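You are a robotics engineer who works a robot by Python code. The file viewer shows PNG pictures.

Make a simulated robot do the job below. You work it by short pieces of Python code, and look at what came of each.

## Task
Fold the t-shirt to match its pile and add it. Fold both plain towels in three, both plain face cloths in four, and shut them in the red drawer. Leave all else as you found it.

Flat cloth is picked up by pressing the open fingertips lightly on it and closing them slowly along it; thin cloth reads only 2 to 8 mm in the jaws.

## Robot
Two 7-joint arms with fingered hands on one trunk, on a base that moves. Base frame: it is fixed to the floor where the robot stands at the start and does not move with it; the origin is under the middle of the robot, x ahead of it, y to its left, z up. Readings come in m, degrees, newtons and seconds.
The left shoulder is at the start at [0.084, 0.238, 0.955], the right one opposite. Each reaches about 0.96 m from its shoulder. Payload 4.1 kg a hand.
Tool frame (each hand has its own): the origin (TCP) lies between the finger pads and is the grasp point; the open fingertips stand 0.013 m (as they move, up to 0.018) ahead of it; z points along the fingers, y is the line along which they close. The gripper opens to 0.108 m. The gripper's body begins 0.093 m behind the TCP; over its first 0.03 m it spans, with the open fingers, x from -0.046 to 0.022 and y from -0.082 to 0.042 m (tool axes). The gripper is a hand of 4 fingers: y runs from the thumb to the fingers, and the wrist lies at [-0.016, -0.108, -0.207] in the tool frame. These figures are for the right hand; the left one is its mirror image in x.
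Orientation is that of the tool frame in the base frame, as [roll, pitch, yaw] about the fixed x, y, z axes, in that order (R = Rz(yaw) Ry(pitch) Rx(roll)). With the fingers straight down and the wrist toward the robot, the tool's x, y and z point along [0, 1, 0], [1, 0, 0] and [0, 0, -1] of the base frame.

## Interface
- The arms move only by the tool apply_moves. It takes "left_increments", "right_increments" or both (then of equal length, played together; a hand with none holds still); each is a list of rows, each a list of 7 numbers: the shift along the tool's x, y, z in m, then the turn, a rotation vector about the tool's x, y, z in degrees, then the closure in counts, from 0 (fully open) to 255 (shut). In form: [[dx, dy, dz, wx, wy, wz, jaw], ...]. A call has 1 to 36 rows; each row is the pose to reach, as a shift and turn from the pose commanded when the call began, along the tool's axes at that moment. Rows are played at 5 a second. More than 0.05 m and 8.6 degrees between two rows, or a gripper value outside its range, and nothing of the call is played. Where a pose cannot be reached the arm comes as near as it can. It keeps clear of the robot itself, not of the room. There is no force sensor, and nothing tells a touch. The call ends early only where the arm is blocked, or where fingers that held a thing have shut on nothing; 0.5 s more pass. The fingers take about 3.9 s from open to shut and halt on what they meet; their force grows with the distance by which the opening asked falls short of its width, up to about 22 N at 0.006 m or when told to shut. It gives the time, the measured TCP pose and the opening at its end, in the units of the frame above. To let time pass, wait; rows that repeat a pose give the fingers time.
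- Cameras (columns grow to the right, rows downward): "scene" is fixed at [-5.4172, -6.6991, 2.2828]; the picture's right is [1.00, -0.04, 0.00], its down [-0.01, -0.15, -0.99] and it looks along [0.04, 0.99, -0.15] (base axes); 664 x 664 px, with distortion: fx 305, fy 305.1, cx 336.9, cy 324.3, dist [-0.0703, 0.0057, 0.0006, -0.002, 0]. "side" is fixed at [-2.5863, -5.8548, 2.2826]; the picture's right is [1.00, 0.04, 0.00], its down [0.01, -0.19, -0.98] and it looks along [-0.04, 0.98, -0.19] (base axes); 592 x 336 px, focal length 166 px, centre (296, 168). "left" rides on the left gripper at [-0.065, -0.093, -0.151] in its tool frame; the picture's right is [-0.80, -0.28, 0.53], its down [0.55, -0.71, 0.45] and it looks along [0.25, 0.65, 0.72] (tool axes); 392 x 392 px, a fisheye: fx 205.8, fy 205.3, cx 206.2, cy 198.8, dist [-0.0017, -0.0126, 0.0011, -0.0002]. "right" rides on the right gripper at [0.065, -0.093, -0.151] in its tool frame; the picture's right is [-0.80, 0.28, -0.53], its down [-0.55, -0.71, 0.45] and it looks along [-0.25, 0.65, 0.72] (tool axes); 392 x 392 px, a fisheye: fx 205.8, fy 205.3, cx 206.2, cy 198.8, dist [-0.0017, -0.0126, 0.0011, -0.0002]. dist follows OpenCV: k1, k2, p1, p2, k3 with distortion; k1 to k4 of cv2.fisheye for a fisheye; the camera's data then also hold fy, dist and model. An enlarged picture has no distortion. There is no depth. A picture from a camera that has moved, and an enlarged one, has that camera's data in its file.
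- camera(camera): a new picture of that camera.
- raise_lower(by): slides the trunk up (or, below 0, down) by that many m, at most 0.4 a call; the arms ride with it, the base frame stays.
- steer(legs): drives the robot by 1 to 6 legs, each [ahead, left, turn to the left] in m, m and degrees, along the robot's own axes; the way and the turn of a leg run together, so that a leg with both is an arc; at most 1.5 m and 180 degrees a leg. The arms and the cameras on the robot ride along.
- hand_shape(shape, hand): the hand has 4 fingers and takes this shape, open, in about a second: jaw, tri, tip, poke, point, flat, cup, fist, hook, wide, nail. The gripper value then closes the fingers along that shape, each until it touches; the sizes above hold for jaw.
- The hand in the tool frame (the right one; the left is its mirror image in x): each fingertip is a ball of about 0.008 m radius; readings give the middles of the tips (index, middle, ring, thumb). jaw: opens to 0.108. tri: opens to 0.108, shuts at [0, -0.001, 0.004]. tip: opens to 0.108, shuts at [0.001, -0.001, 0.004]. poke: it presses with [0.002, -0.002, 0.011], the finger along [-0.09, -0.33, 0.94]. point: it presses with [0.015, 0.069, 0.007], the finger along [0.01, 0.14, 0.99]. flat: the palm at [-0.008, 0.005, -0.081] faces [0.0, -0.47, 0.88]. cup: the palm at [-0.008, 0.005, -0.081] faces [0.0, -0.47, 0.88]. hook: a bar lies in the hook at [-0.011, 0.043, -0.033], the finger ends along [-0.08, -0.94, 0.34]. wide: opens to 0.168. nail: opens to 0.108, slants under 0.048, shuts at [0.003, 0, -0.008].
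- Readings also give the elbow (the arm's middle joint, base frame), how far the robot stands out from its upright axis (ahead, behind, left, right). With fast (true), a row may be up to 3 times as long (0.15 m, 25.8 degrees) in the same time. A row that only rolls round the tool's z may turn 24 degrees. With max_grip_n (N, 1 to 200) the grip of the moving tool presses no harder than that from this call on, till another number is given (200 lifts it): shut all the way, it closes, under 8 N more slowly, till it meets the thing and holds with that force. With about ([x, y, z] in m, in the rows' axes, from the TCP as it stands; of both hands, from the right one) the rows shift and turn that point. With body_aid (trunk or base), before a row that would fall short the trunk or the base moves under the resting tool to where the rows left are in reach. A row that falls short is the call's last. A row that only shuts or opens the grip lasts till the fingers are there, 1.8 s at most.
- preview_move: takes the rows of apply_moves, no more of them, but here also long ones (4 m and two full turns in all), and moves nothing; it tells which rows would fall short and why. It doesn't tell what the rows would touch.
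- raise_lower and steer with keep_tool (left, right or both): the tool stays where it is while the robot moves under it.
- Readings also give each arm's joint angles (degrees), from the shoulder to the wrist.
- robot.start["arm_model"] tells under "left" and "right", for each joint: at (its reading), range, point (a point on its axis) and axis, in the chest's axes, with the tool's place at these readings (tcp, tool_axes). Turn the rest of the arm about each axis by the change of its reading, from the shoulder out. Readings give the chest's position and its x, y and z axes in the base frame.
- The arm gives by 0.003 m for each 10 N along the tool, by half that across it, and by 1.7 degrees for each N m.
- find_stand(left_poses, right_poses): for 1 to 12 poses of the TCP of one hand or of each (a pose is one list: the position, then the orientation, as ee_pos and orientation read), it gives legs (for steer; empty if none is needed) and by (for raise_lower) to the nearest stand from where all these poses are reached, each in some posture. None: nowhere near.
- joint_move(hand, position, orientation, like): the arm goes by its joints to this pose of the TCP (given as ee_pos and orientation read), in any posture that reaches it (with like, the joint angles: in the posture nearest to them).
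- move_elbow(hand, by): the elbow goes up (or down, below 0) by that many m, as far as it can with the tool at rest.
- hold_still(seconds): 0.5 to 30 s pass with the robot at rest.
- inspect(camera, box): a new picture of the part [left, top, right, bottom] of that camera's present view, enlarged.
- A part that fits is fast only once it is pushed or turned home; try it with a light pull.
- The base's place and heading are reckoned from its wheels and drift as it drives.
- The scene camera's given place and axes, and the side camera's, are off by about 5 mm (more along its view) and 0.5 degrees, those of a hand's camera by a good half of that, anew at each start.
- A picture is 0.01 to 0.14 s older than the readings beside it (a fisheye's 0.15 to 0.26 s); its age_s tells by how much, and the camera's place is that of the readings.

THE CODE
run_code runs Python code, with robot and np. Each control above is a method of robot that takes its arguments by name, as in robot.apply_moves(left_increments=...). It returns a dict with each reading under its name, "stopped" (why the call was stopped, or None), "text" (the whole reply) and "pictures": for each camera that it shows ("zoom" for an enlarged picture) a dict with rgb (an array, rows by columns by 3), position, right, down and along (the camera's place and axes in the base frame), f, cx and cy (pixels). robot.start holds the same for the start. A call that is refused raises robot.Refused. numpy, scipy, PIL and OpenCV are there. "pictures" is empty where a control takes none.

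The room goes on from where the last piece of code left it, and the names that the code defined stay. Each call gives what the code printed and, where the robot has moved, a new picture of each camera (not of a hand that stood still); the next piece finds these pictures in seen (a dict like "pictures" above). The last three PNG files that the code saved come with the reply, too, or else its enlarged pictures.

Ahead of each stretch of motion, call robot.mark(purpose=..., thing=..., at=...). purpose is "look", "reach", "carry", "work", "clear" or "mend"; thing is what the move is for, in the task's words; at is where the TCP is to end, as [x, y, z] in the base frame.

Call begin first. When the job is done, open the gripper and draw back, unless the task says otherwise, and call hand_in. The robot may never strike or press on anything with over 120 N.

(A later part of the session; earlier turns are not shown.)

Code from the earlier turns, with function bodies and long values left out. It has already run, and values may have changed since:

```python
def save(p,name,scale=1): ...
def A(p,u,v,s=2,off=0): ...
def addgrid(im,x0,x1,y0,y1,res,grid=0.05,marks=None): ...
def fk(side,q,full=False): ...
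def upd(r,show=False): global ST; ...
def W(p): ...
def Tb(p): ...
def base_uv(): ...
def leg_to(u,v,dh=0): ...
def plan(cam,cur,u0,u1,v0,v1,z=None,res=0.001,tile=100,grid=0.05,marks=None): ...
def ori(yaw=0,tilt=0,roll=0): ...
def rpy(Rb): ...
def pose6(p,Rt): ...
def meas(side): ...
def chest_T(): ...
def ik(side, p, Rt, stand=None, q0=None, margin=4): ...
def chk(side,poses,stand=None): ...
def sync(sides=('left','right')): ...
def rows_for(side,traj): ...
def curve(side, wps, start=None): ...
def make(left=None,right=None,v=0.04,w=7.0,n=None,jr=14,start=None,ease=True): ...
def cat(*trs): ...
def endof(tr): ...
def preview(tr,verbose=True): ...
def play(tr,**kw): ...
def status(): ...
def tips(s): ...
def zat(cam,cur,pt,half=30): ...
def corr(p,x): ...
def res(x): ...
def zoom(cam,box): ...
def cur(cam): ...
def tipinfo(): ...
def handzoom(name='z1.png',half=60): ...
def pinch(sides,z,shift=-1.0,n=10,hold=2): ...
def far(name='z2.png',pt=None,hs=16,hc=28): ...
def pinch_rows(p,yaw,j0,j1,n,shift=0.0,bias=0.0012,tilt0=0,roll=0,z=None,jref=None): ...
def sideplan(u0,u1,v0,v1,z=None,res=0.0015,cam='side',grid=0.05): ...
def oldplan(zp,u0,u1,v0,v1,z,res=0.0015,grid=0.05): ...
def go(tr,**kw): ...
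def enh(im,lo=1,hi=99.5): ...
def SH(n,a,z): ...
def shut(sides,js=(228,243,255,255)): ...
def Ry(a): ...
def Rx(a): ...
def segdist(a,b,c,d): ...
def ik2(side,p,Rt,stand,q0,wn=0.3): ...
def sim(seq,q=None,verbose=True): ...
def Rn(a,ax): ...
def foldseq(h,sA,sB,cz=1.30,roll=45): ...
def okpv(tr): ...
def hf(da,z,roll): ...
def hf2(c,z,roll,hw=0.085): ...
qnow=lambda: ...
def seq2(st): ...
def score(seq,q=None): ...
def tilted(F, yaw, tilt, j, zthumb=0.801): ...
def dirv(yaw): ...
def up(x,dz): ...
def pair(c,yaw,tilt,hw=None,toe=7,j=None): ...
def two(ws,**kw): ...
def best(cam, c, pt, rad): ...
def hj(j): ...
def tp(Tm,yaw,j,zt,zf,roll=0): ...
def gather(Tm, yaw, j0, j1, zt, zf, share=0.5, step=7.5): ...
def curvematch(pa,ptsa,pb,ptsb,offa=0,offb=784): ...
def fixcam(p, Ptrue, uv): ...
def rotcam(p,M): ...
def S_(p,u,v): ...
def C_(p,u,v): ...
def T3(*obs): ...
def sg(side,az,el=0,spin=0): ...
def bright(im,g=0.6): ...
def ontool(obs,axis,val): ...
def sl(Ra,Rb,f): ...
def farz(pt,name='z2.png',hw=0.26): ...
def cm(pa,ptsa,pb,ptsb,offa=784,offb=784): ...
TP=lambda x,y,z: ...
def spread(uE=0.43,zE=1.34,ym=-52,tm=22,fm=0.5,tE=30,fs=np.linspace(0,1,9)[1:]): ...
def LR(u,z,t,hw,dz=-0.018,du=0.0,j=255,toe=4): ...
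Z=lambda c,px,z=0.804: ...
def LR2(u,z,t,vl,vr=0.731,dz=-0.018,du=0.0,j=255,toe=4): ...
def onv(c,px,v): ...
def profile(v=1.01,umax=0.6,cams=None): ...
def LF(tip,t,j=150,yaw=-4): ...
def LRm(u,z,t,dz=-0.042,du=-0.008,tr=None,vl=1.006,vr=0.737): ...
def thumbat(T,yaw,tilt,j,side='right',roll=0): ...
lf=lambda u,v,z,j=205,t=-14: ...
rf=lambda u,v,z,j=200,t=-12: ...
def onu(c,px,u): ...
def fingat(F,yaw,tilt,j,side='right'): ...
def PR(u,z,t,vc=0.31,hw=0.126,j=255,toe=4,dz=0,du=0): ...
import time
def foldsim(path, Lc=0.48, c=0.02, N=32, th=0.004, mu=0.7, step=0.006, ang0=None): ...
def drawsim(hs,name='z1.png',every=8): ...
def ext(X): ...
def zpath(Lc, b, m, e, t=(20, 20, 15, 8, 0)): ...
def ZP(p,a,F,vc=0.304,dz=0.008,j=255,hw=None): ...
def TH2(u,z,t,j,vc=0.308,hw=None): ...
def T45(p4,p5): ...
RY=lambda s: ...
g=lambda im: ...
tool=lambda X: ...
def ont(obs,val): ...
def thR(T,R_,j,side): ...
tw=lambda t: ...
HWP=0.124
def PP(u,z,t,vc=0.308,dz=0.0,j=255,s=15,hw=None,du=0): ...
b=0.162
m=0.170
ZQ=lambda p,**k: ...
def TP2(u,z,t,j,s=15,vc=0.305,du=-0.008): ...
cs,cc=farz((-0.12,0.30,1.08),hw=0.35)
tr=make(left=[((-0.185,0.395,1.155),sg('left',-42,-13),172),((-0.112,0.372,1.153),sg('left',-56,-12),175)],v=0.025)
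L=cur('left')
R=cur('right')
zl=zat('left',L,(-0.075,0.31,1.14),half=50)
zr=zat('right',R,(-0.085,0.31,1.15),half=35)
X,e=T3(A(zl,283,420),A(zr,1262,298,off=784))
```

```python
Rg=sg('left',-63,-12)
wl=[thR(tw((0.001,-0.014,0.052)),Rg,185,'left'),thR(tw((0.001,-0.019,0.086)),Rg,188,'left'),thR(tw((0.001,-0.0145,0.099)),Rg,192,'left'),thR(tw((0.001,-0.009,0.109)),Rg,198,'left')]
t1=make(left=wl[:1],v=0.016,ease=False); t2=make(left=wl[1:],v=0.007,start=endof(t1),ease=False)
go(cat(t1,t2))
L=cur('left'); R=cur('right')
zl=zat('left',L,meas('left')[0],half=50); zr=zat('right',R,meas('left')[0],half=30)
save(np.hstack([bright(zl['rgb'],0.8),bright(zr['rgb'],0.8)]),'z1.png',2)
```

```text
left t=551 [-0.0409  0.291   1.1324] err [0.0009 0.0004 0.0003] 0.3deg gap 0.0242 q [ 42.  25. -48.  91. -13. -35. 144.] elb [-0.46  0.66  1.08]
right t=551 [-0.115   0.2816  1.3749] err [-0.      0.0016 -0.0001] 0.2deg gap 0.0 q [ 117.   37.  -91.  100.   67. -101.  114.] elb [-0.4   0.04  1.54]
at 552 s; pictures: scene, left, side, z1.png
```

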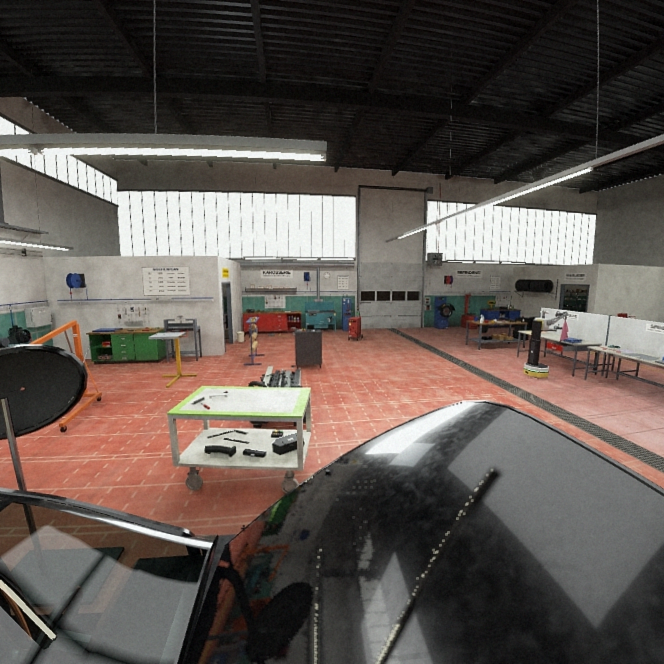

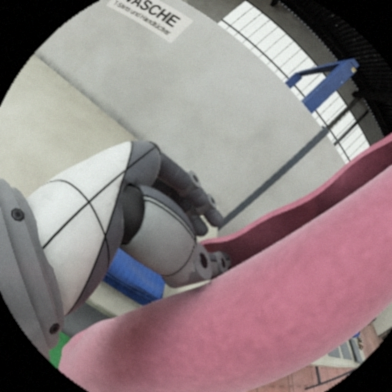

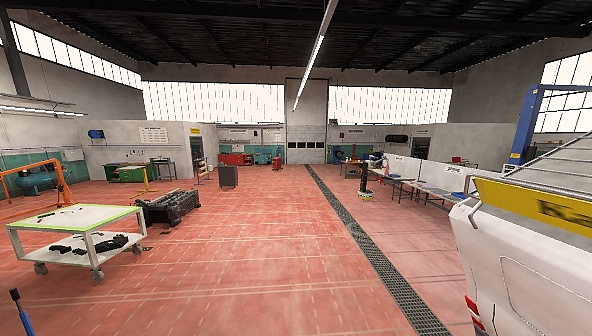

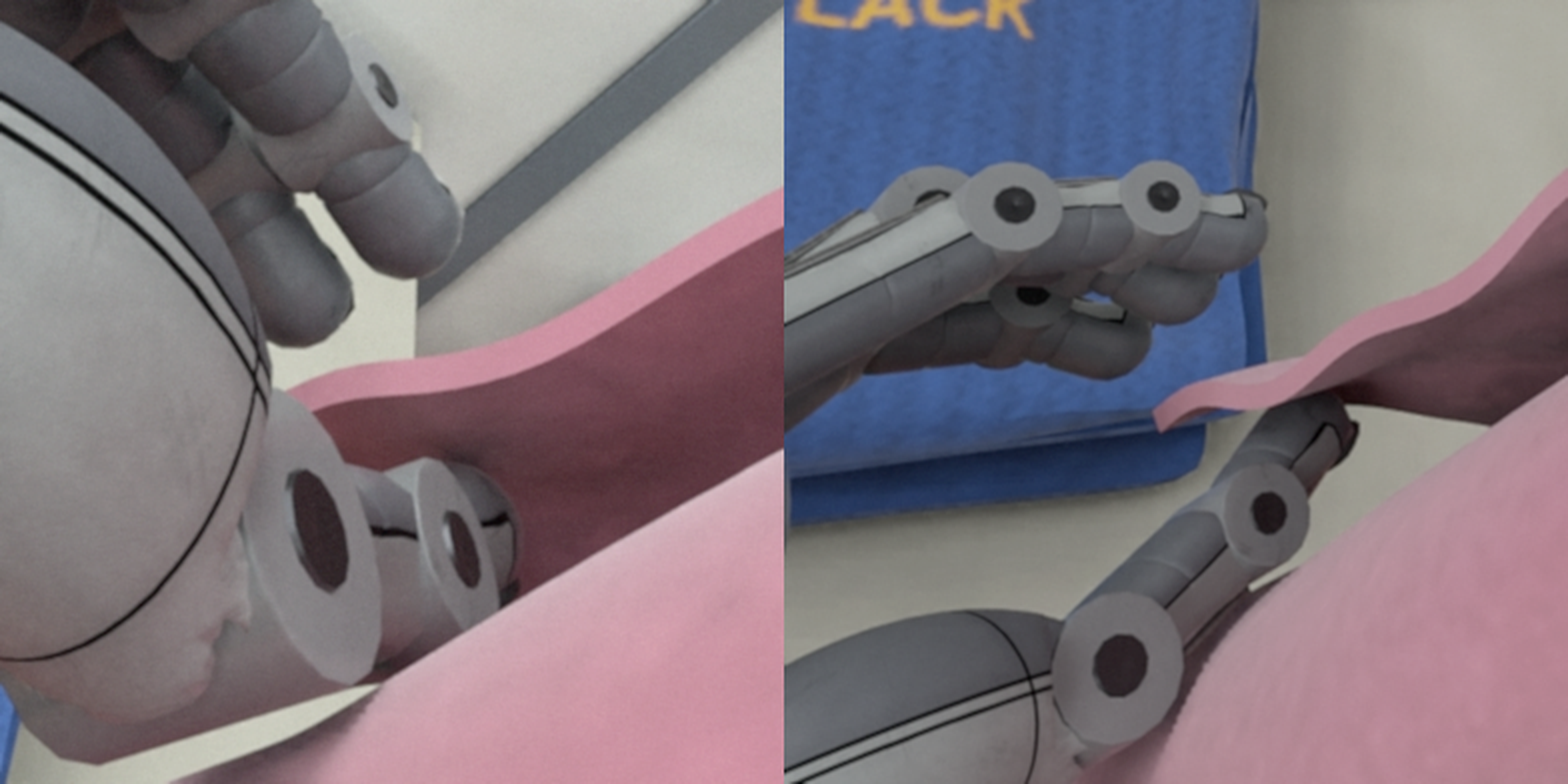

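```python
tr=make(left=[thR(tw((0.001,-0.008,0.1085)),Rg,228,'left'),thR(tw((0.001,-0.007,0.108)),Rg,255,'left')],v=0.005,jr=13,ease=False)
tr={s:x+[x[-1]]*4 for s,x in tr.items()}
go(tr,max_grip_n=8); tipinfo(); print(np.linalg.norm(meas('left')[0]-meas('right')[0]))
robot.mark(purpose='work',thing='pink towel',at=[float(x) for x in W((-0.17,0.312,1.26))])
ws=[((np.array([-0.075,0.36,1.16]),sl(Rg,ori(-60,43),0.55),255),(np.array([-0.125,0.255,1.37]),ori(-24,22),255)),
    ((np.array([-0.115,0.415,1.205]),ori(-52,40),255),(np.array([-0.14,0.215,1.335]),ori(-12,26)@RY(7),255)),
    PP(-0.165,1.26,28,0.312)]
tr=two(ws,v=0.025,w=6)
print(max(round(np.linalg.norm(x[0]-y[0]),3) for x,y in zip(tr['left'],tr['right'])))
go(tr); tipinfo(); handzoom(half=60); cs,cc=farz((-0.165,0.31,1.02),hw=0.35)
```

```text
left t=556 [-0.0505  0.2882  1.1309] err [0.0011 0.0008 0.0002] 0.3deg gap 0.0 q [ 41.  25. -48.  93. -14. -36. 144.] elb [-0.47  0.66  1.07]
right t=556 [-0.115   0.2816  1.3749] err [-0.      0.0016 -0.0001] 0.2deg gap 0.0 q [ 117.   37.  -91.  100.   67. -101.  114.] elb [-0.4   0.04  1.54]
left tips z [1.1322 1.1124 1.0957 1.122 ] tool [ 0.0037  0.0057  0.0039  0.0061  0.0001  0.0009 -0.0097  0.0044]
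right tips z [1.3637 1.3622 1.3668 1.3593] tool [ 0.005   0.0052  0.0056  0.0071  0.0011  0.0006 -0.0083  0.0051]
0.2524675424683339
0.252
left t=563 [-0.1642  0.4369  1.2602] err [0.0008 0.0009 0.0002] 0.2deg gap 0.0 q [ 120.   63. -125.  132.   22.  -62.  123.] elb [-0.47  0.75  1.55]
right t=563 [-0.1652  0.1888  1.2606] err [-0.0002  0.0008  0.0006] 0.2deg gap 0.0 q [ 90.  73. -92. 132.  18. -55. 111.] elb [-0.48 -0.21  1.43]
left tips z [1.2489 1.2486 1.2514 1.2436] tool [ 0.0037  0.0057  0.0039  0.0061  0.0001  0.0009 -0.0098  0.0045]
right tips z [1.253  1.2468 1.2462 1.2446] tool [ 0.0061  0.0054  0.0047  0.0069  0.0011  0.0006 -0.0083  0.0051]
at 564 s; pictures: scene, right, left, side, z1.png, z2.png
```

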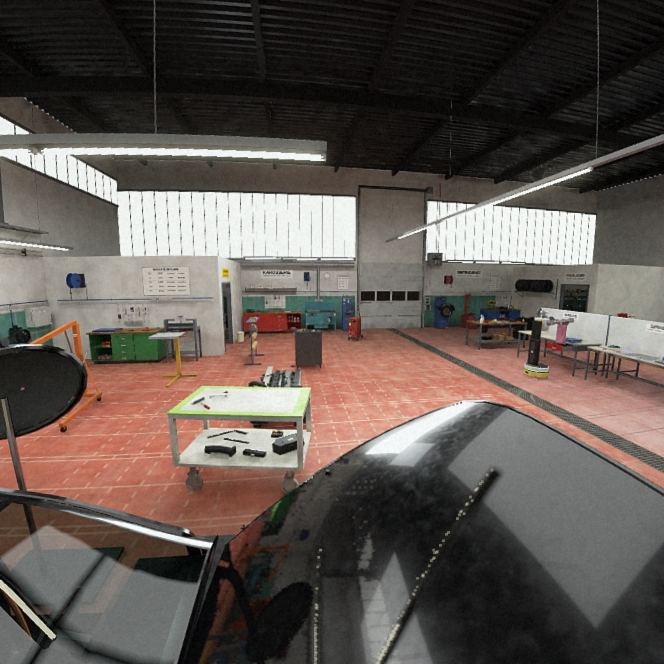

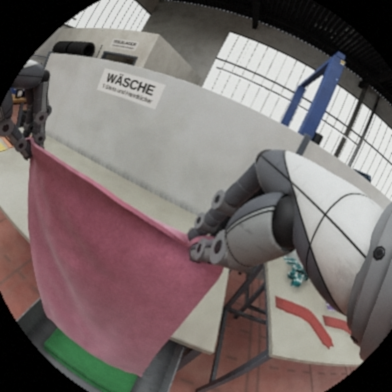

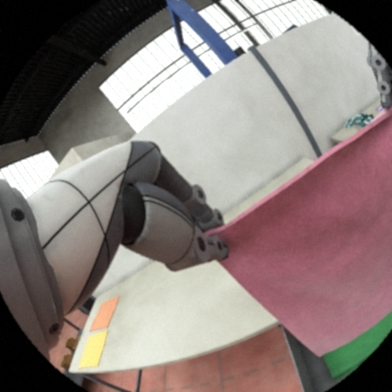

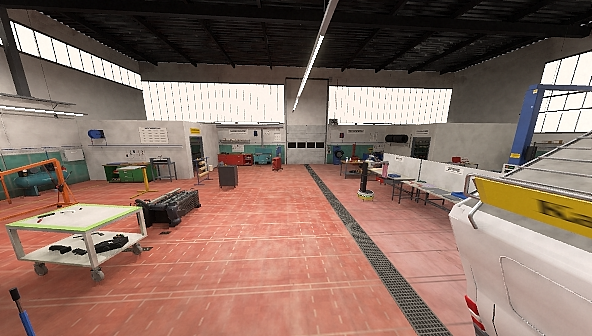

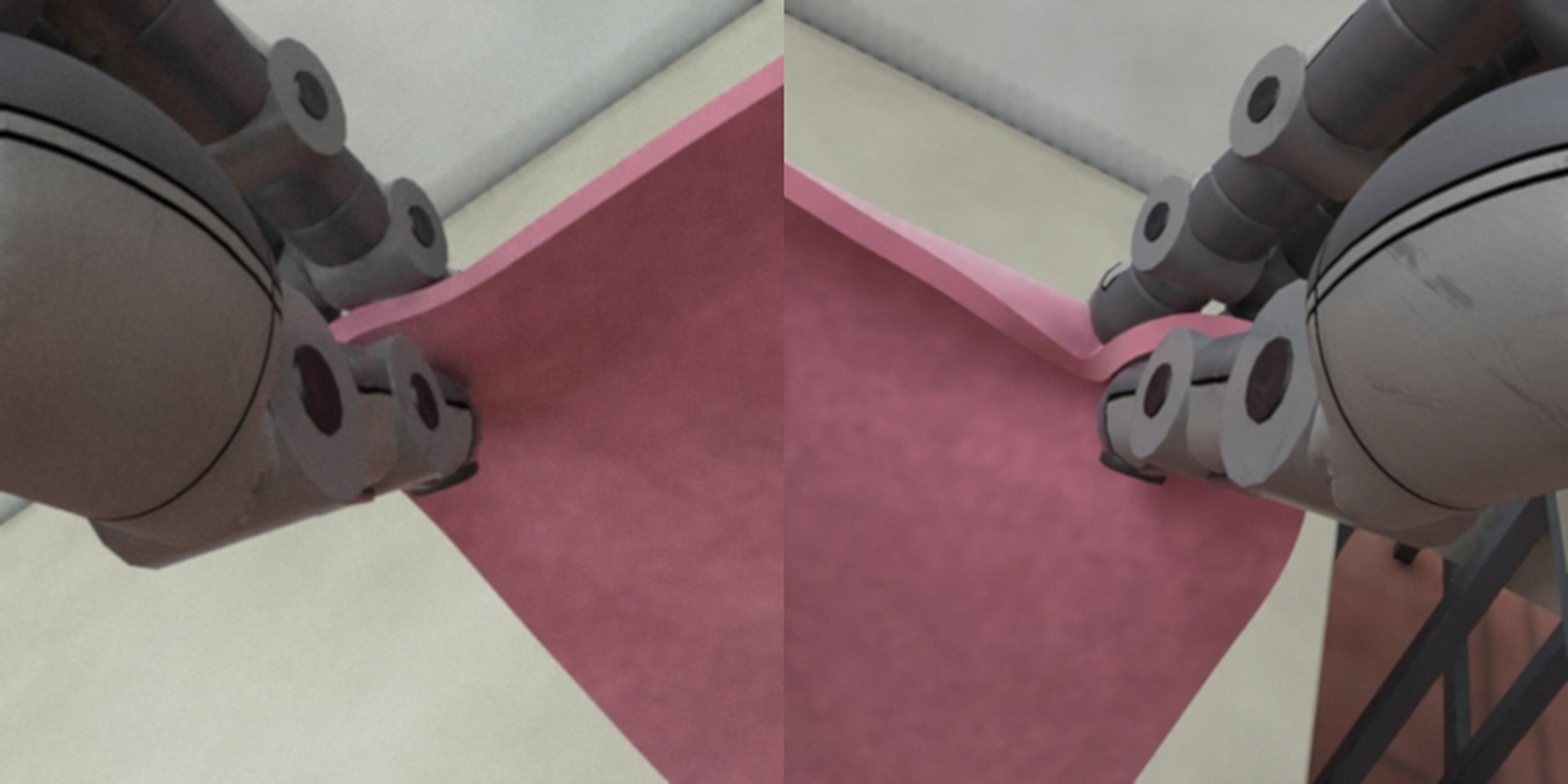

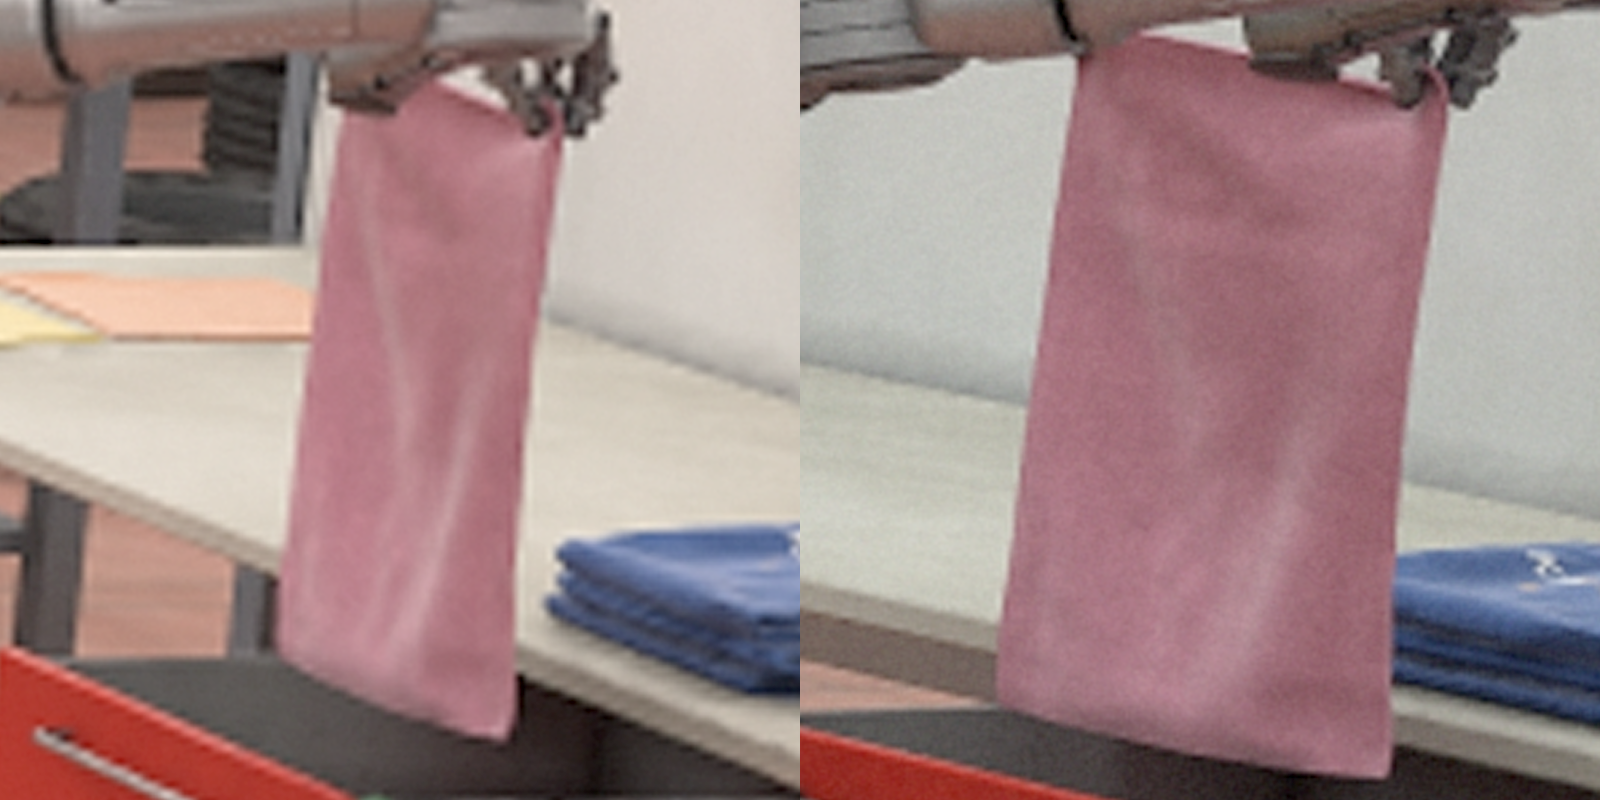

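```python
print(onv(cs,(280,657),0.455),onv(cc,(998,702),0.455),onv(cs,(510,742),0.158),onv(cc,(1390,778),0.158))
robot.mark(purpose='carry',thing='pink towel',at=[float(x) for x in W((-0.273,0.312,1.14))])
t1=two([PP(-0.225,1.20,15,0.313,dz=-0.002),PP(-0.273,1.14,5,0.314,dz=-0.004)],v=0.016)
go(t1); time.sleep(2)
L=cur('left'); R=cur('right')
zl=zat('left',L,(-0.28,0.33,0.66),half=70); zr=zat('right',R,(-0.28,0.29,0.66),half=70)
save(bright(np.hstack([zl['rgb'],zr['rgb']])),'z0.png',2)
a_=plan('left',L,-0.36,-0.1,0.05,0.56,z=0.665); b_=plan('right',R,-0.36,-0.1,0.05,0.56,z=0.665)
save(bright(np.hstack([a_,b_])),'z1.png',1.5)
```

```text
[-0.15   0.455  0.78 ] [-0.149  0.455  0.776] [-0.147  0.158  0.787] [-0.142  0.158  0.785]
left t=567 [-0.2726  0.4389  1.1423] err [0.0004 0.0009 0.0003] 0.2deg gap 0.0 q [ 117.   60. -129.  142.   34.  -59.  124.] elb [-0.45  0.74  1.54]
right t=567 [-0.2733  0.1904  1.1384] err [-0.0003  0.0004  0.0004] 0.4deg gap 0.0 q [ 87.  72. -99. 143.  31. -59. 113.] elb [-0.48 -0.21  1.41]
at 570 s; pictures: scene, right, left, side, z0.png, z1.png
```

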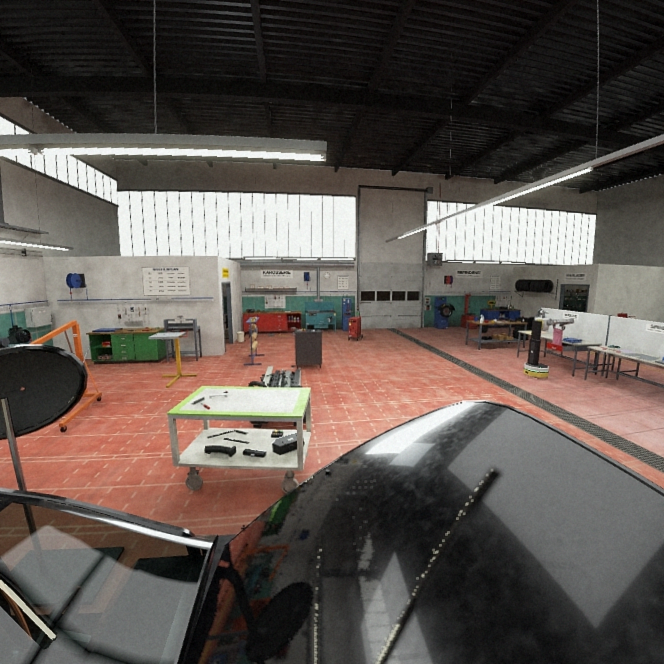

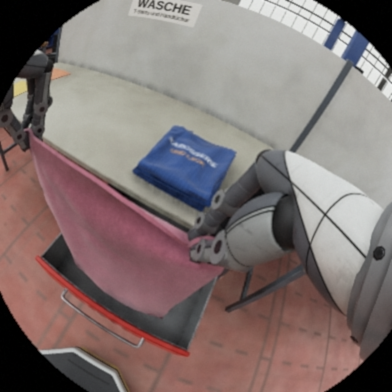

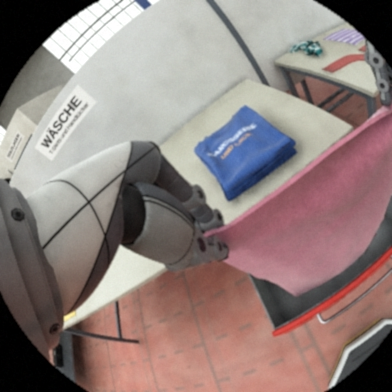

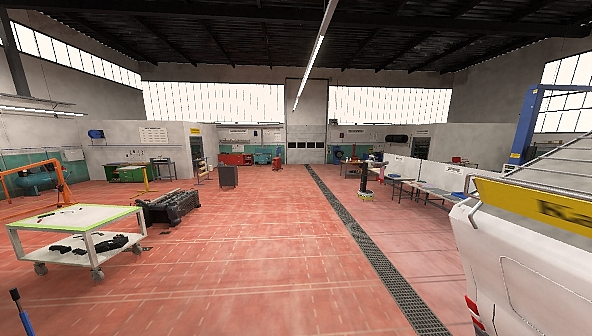

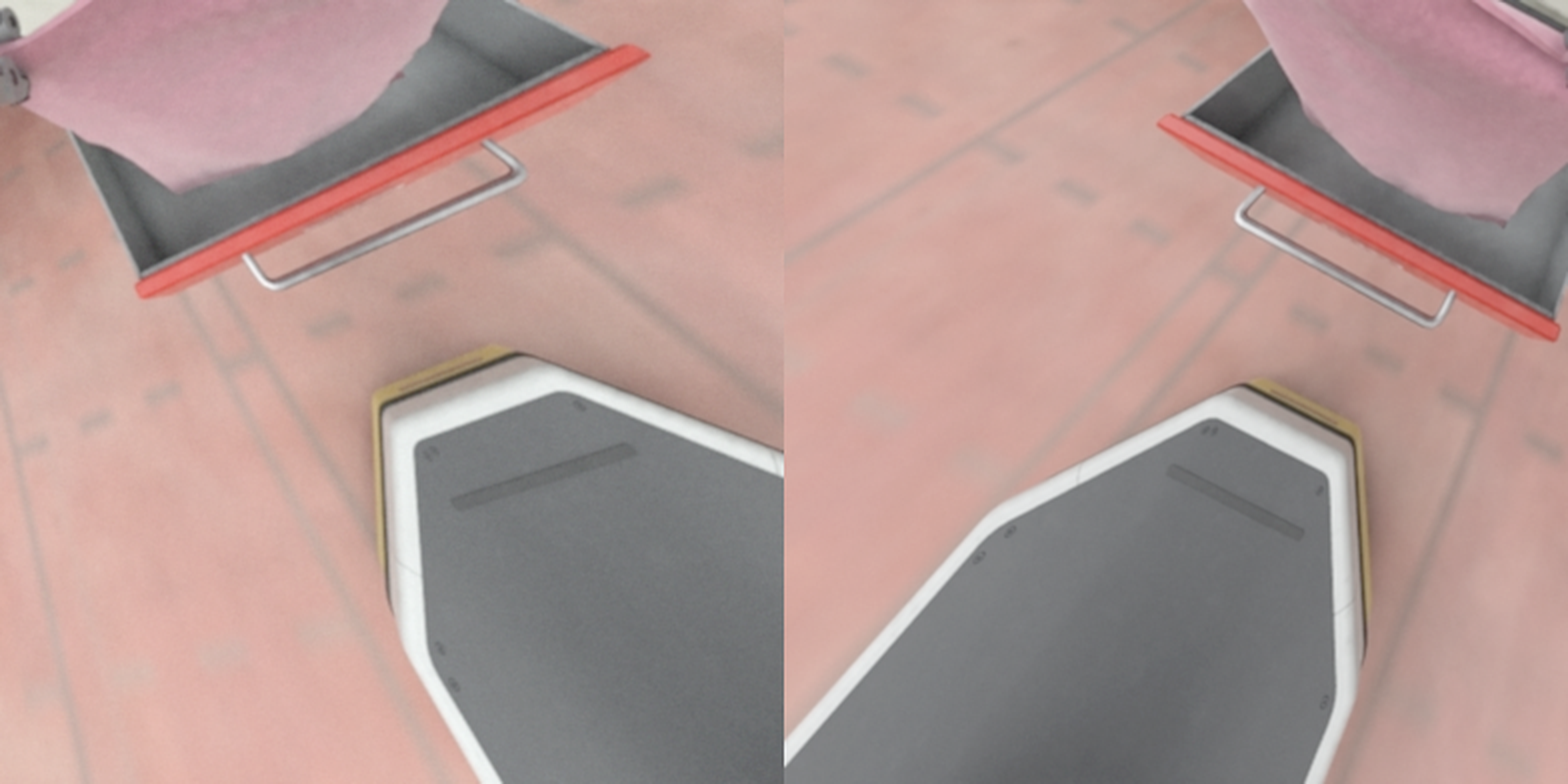

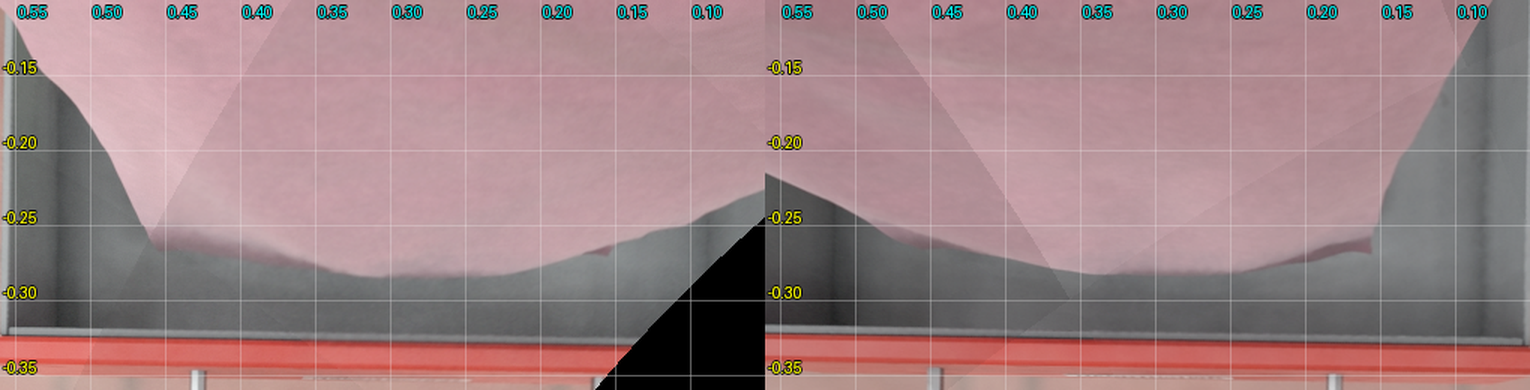

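```python
robot.mark(purpose='work',thing='pink towel',at=[float(x) for x in W((-0.126,0.315,1.088))])
k=dict(vc=0.315,dz=-0.005)
t1=two([PP(-0.268,1.123,6,**k),PP(-0.24,1.119,9,**k),PP(-0.195,1.116,13,**k),PP(-0.158,1.107,17,**k),PP(-0.126,1.088,20,**k)],v=0.012)
go(t1)
L=cur('left'); R=cur('right')
a_=plan('left',L,-0.36,-0.1,0.05,0.56,z=0.655); b_=plan('right',R,-0.36,-0.1,0.05,0.56,z=0.655)
save(bright(np.hstack([a_,b_])),'z1.png',1.5)
```

```text
left t=574 [-0.1255  0.4399  1.091 ] err [0.0005 0.0009 0.0005] 0.2deg gap 0.0 q [  99.   54. -123.  118.   13.  -58.  126.] elb [-0.4   0.73  1.44]
right t=574 [-0.1261  0.1909  1.0858] err [-0.0001 -0.0001  0.0003] 0.3deg gap 0.0 q [ 74.  62. -95. 116.   8. -48. 114.] elb [-0.44 -0.18  1.33]
at 575 s; pictures: scene, right, left, side, z1.png
```

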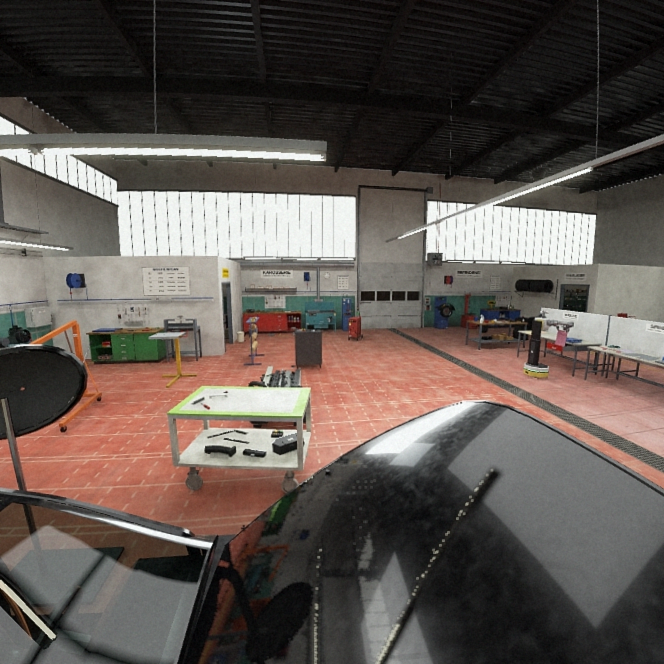

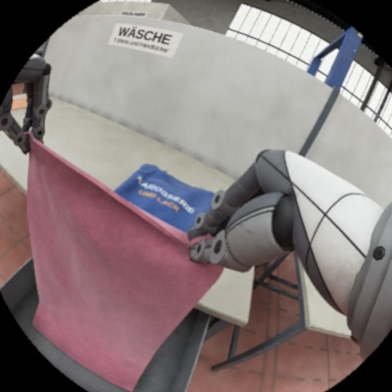

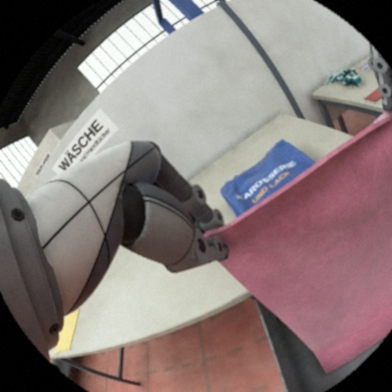

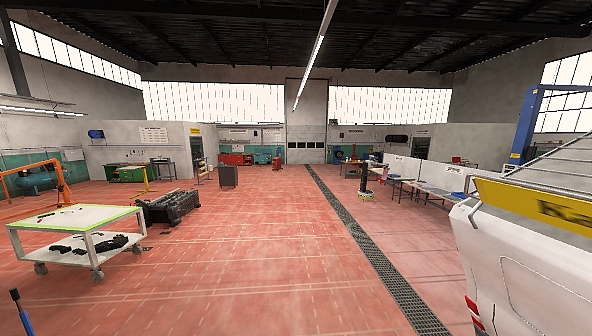

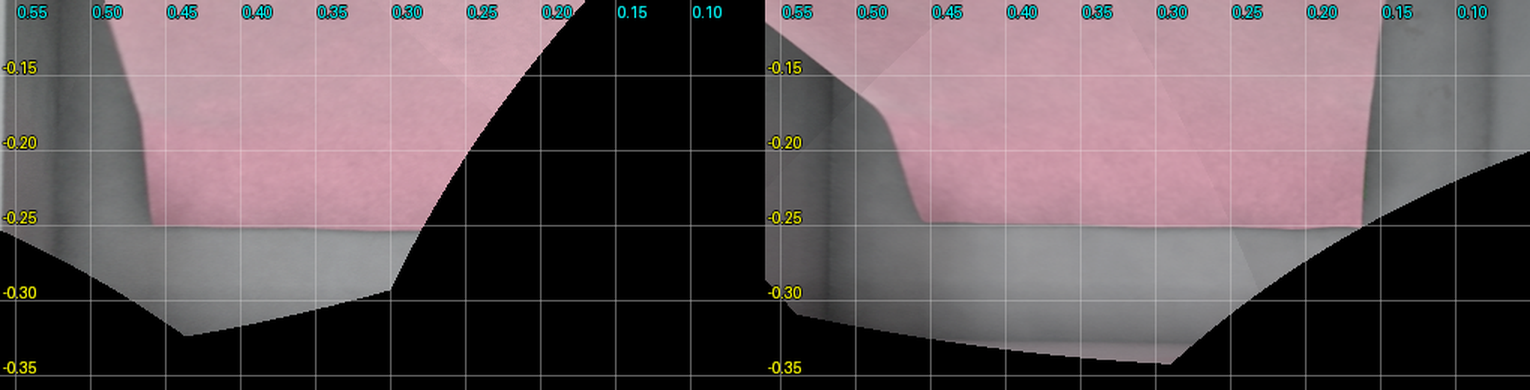

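```python
robot.mark(purpose='work',thing='pink towel',at=[float(x) for x in W((-0.128,0.314,0.693))])
a=-0.238; Lc=0.476; zp=zpath(Lc,b,m,0.135); k=dict(vc=0.314,dz=-0.005)
t1=two([PP(-0.098,1.044,20,**k),ZQ(zp[4],**k)],v=0.017)
w2=[ZQ(p,**k) for p in zp[5:8]]+[ZQ((0.018,0.204,12),**k)]
a=-0.255
t2=two(w2+[ZQ(p,**k) for p in [(-0.002,0.17,9),(-0.031,0.139,8)]],v=0.018,start=endof(t1))
k=dict(vc=0.314,dz=-0.003)
t3=two([ZQ(p,**k) for p in [(0.004,0.13,6),(0.054,0.105,3),(0.099,0.068,0),(0.128,0.041,-2)]],v=0.016,start=endof(t2))
go(cat(cat(t1,t2),t3))
L=cur('left'); R=cur('right')
a_=plan('left',L,-0.33,0.0,0.08,0.53,z=0.664); b_=plan('right',R,-0.33,0.0,0.08,0.53,z=0.664)
save(bright(np.hstack([a_,b_])),'z1.png',1.7); handzoom('z0.png',half=60); tipinfo()
```

```text
left t=585 [-0.126   0.4387  0.6948] err [0.001  0.0007 0.0003] 0.1deg gap 0.0 q [  62.   24. -122.   61.   17.  -29.  118.] elb [-0.4   0.63  1.16]
right t=585 [-0.1267  0.1901  0.6927] err [0.0003 0.0001 0.0012] 0.3deg gap 0.0 q [  51.   29. -103.   57.    6.  -15.  116.] elb [-0.44 -0.04  1.11]
left tips z [0.681  0.6816 0.6859 0.6826] tool [ 0.0037  0.0057  0.0041  0.0051  0.0001  0.0009 -0.0094  0.0045]
right tips z [0.6818 0.6761 0.6768 0.6803] tool [ 0.0054  0.0055  0.0054  0.0063  0.0011  0.0006 -0.0083  0.0051]
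at 585 s; pictures: scene, right, left, side, z1.png, z0.png
```

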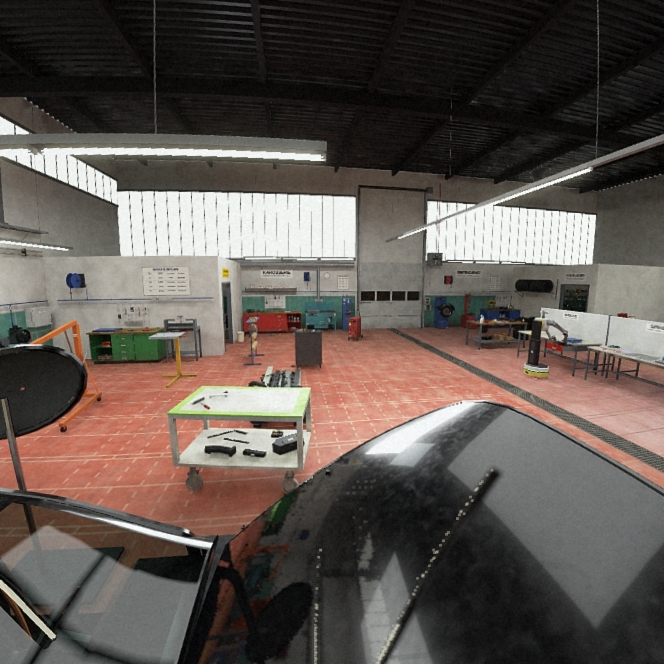

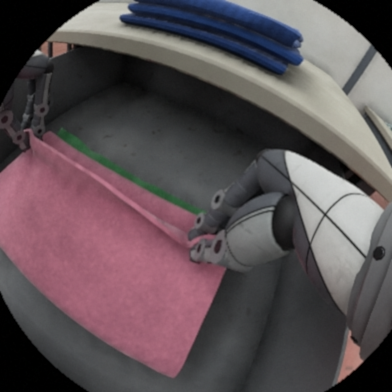

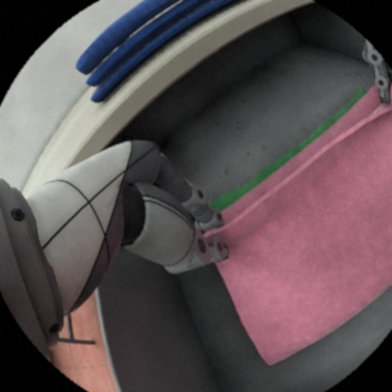

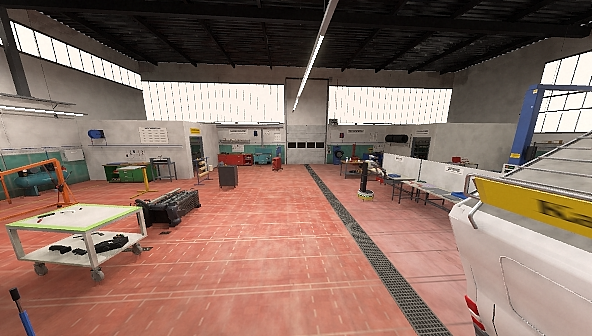

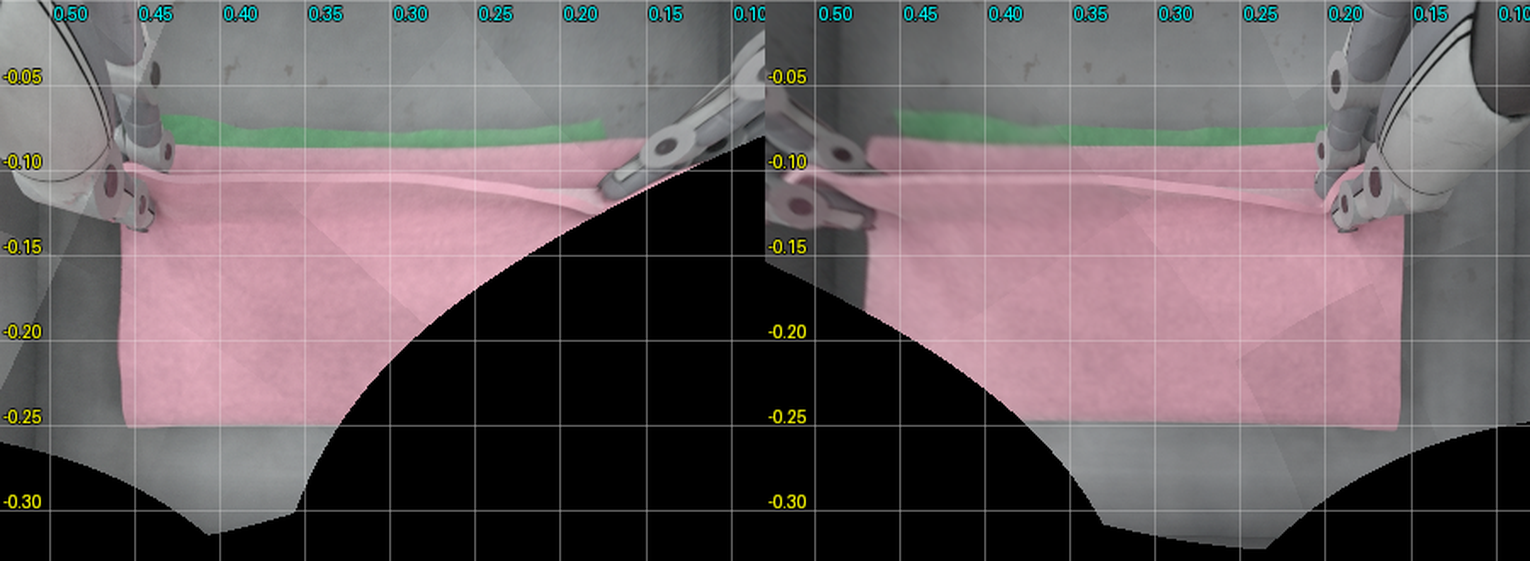

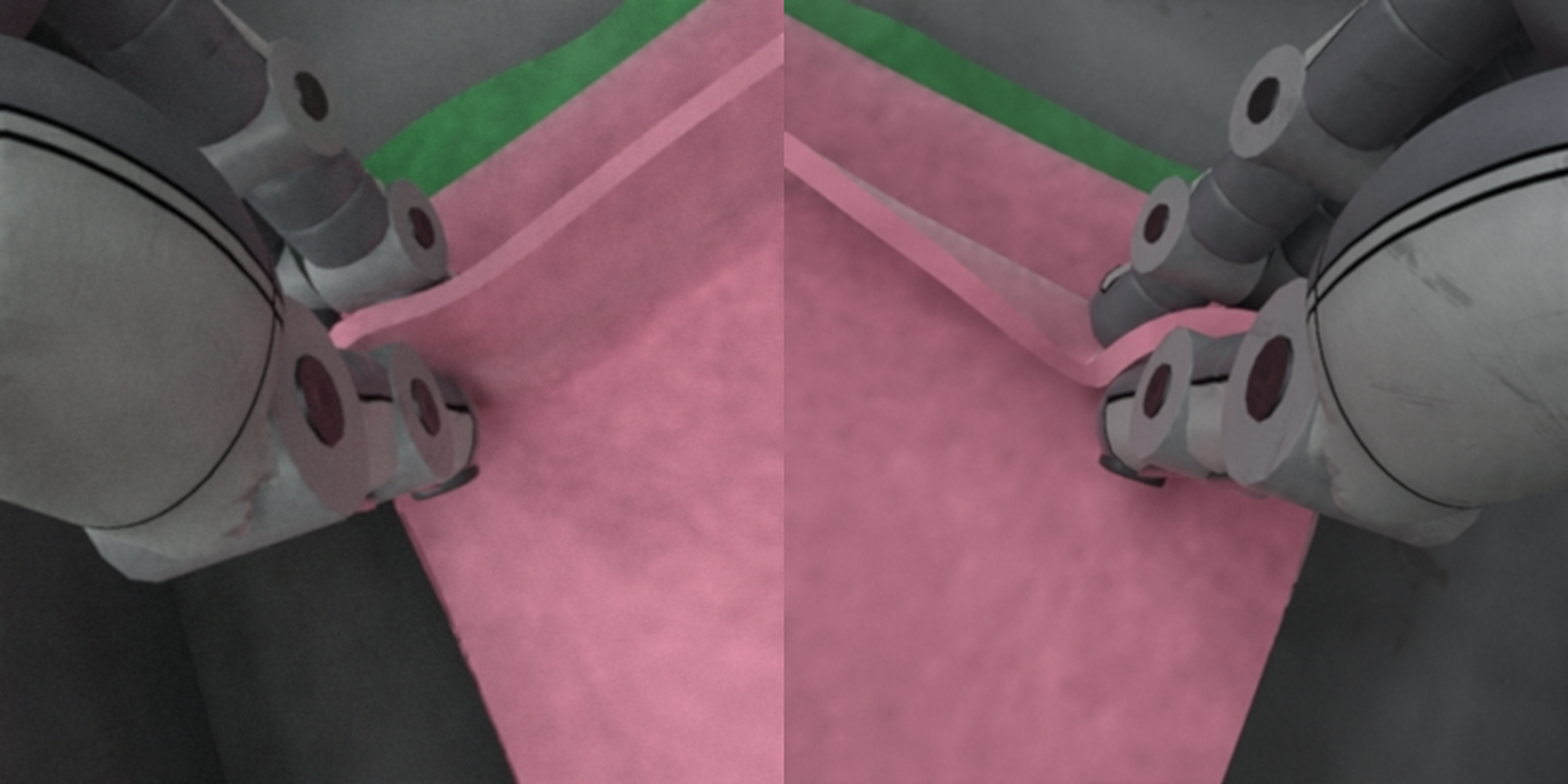

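```python
robot.mark(purpose='clear',thing='pink towel',at=[float(x) for x in W((-0.12,0.314,0.675))])
def TP2(u,z,t,j,s=0,vc=0.314,dzl=0):
    return (thR((u,vc+HWP,z+dzl),ori(-4,t),j,'left'),thR((u,vc-HWP,z),ori(4,t)@RY(s),j,'right'))
tr=two([TP2(-0.143,0.684,3,225,s=10),TP2(-0.150,0.676,11,208,s=5),TP2(-0.150,0.668,15,205,s=2)],v=0.005,jr=10,w=4)
go(tr); tipinfo(); handzoom('z0.png',half=60)
```

```text
left t=588 [-0.1319  0.4359  0.6759] err [0.001  0.0004 0.0002] 0.2deg gap 0.0211 q [  50.   24. -112.   55.  -18.  -39.  136.] elb [-0.44  0.64  1.09]
right t=588 [-0.133   0.1924  0.6759] err [-0.0001 -0.      0.0001] 0.3deg gap 0.0205 q [ 41.  25. -93.  54. -25. -34. 123.] elb [-0.48 -0.03  1.06]
left tips z [0.6686 0.6686 0.6722 0.6605] tool [ 0.018   0.0041  0.0179  0.004   0.0179  0.0002 -0.0182  0.0028]
right tips z [0.6692 0.6692 0.6723 0.6663] tool [ 0.0166  0.0034  0.0188  0.0034  0.017  -0.0008 -0.0059  0.0002]
at 588 s; pictures: scene, right, left, side, z0.png
```

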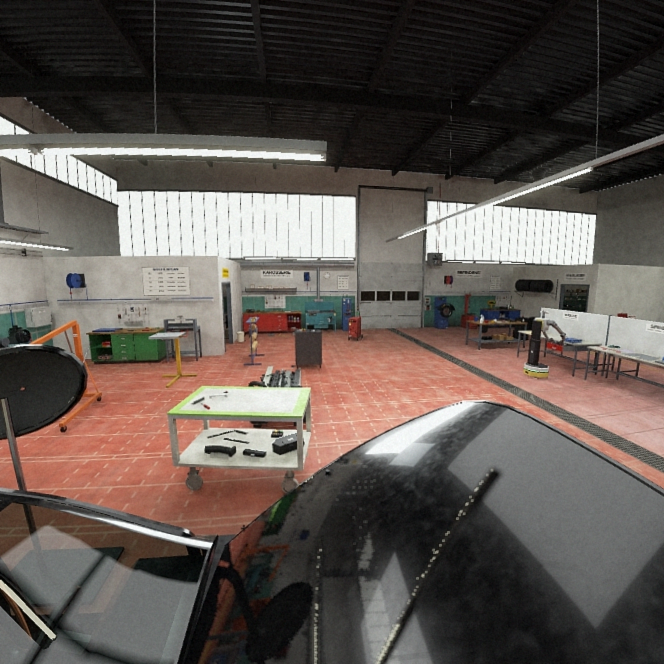

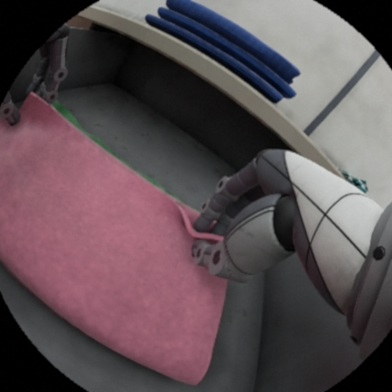

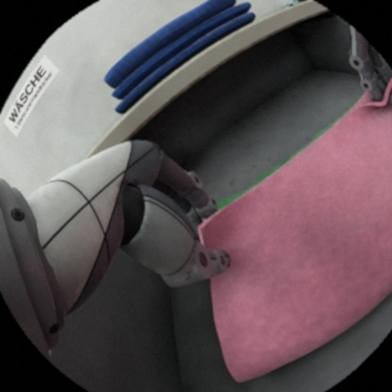

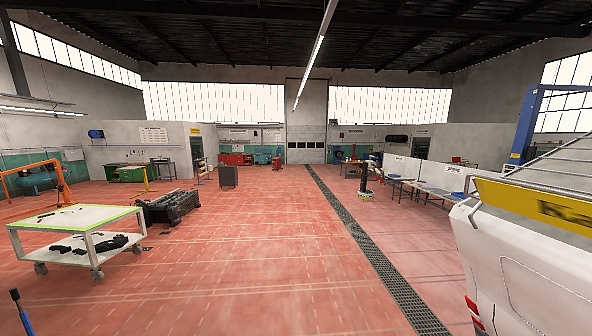

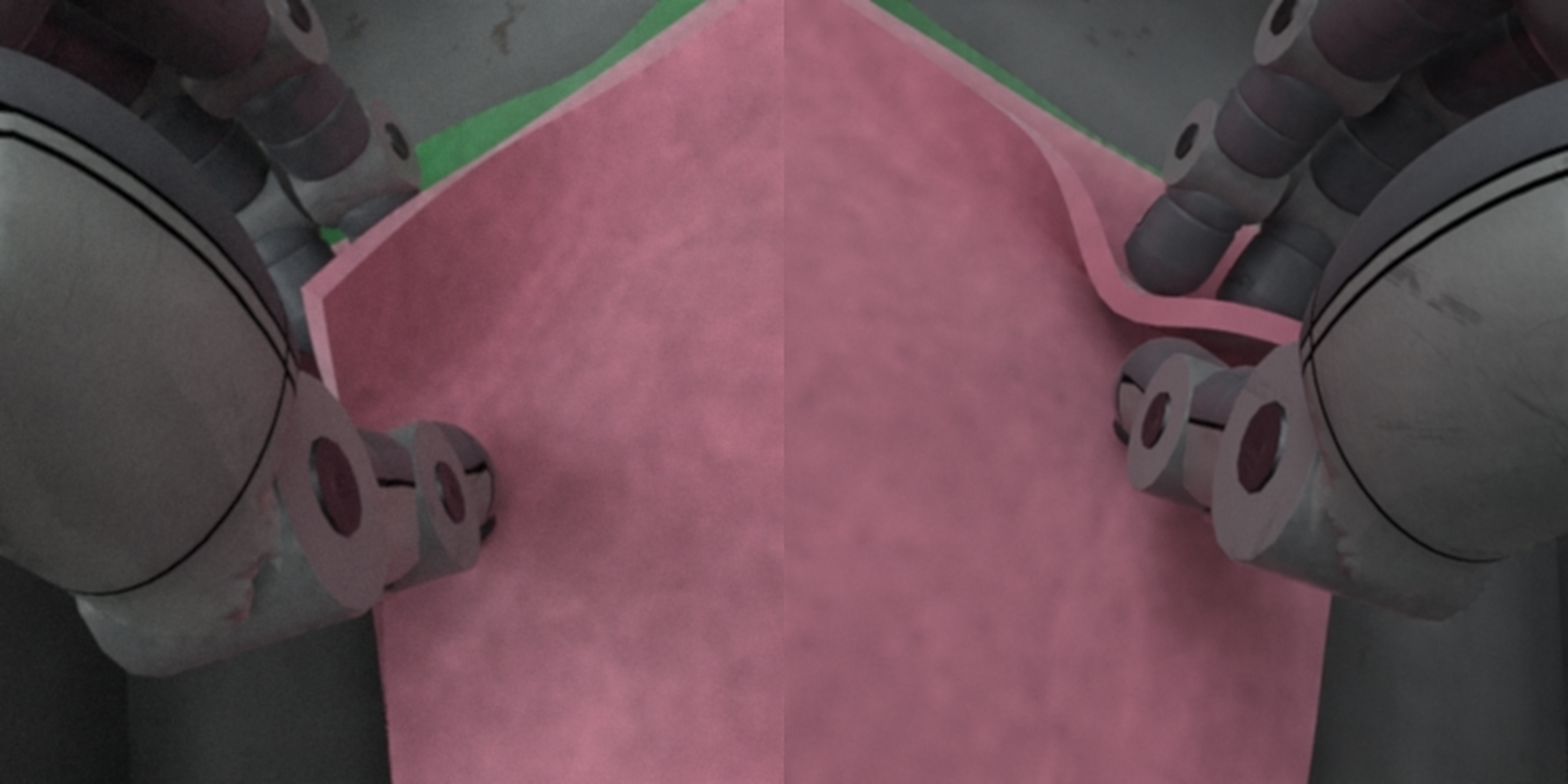

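```python
tr=two([TP2(-0.149,0.668,15,185,s=2,dzl=-0.002),TP2(-0.148,0.668,15,160,s=2,dzl=-0.002)],v=0.004,jr=9,ease=False)
go(tr); tipinfo(); handzoom('z0.png',half=70); print(tips('right'),tips('left'))
```

```text
left t=589 [-0.1207  0.4338  0.677 ] err [0.0012 0.0003 0.0008] 0.3deg gap 0.0416 q [  51.   23. -112.   52.  -17.  -37.  136.] elb [-0.44  0.63  1.09]
right t=589 [-0.1218  0.1945  0.6787] err [0.0001 0.0002 0.0004] 0.2deg gap 0.0426 q [ 42.  24. -93.  52. -24. -33. 123.] elb [-0.47 -0.02  1.06]
left tips z [0.6724 0.6722 0.6751 0.6586] tool [ 0.0289  0.0042  0.0277  0.004   0.0279  0.001  -0.0308  0.0026]
right tips z [0.6742 0.673  0.6779 0.6597] tool [ 0.0281  0.0041  0.0266  0.0044  0.0285 -0.0007 -0.0309  0.003 ]
[[-0.0943  0.2046  0.6822]
 [-0.0942  0.1867  0.681 ]
 [-0.0923  0.1691  0.6859]
 [-0.1506  0.1899  0.6677]] [[-0.0924  0.4227  0.6804]
 [-0.0924  0.4399  0.6802]
 [-0.0916  0.4599  0.6831]
 [-0.1495  0.4386  0.6666]]
at 589 s; pictures: scene, right, left, side, z0.png
```

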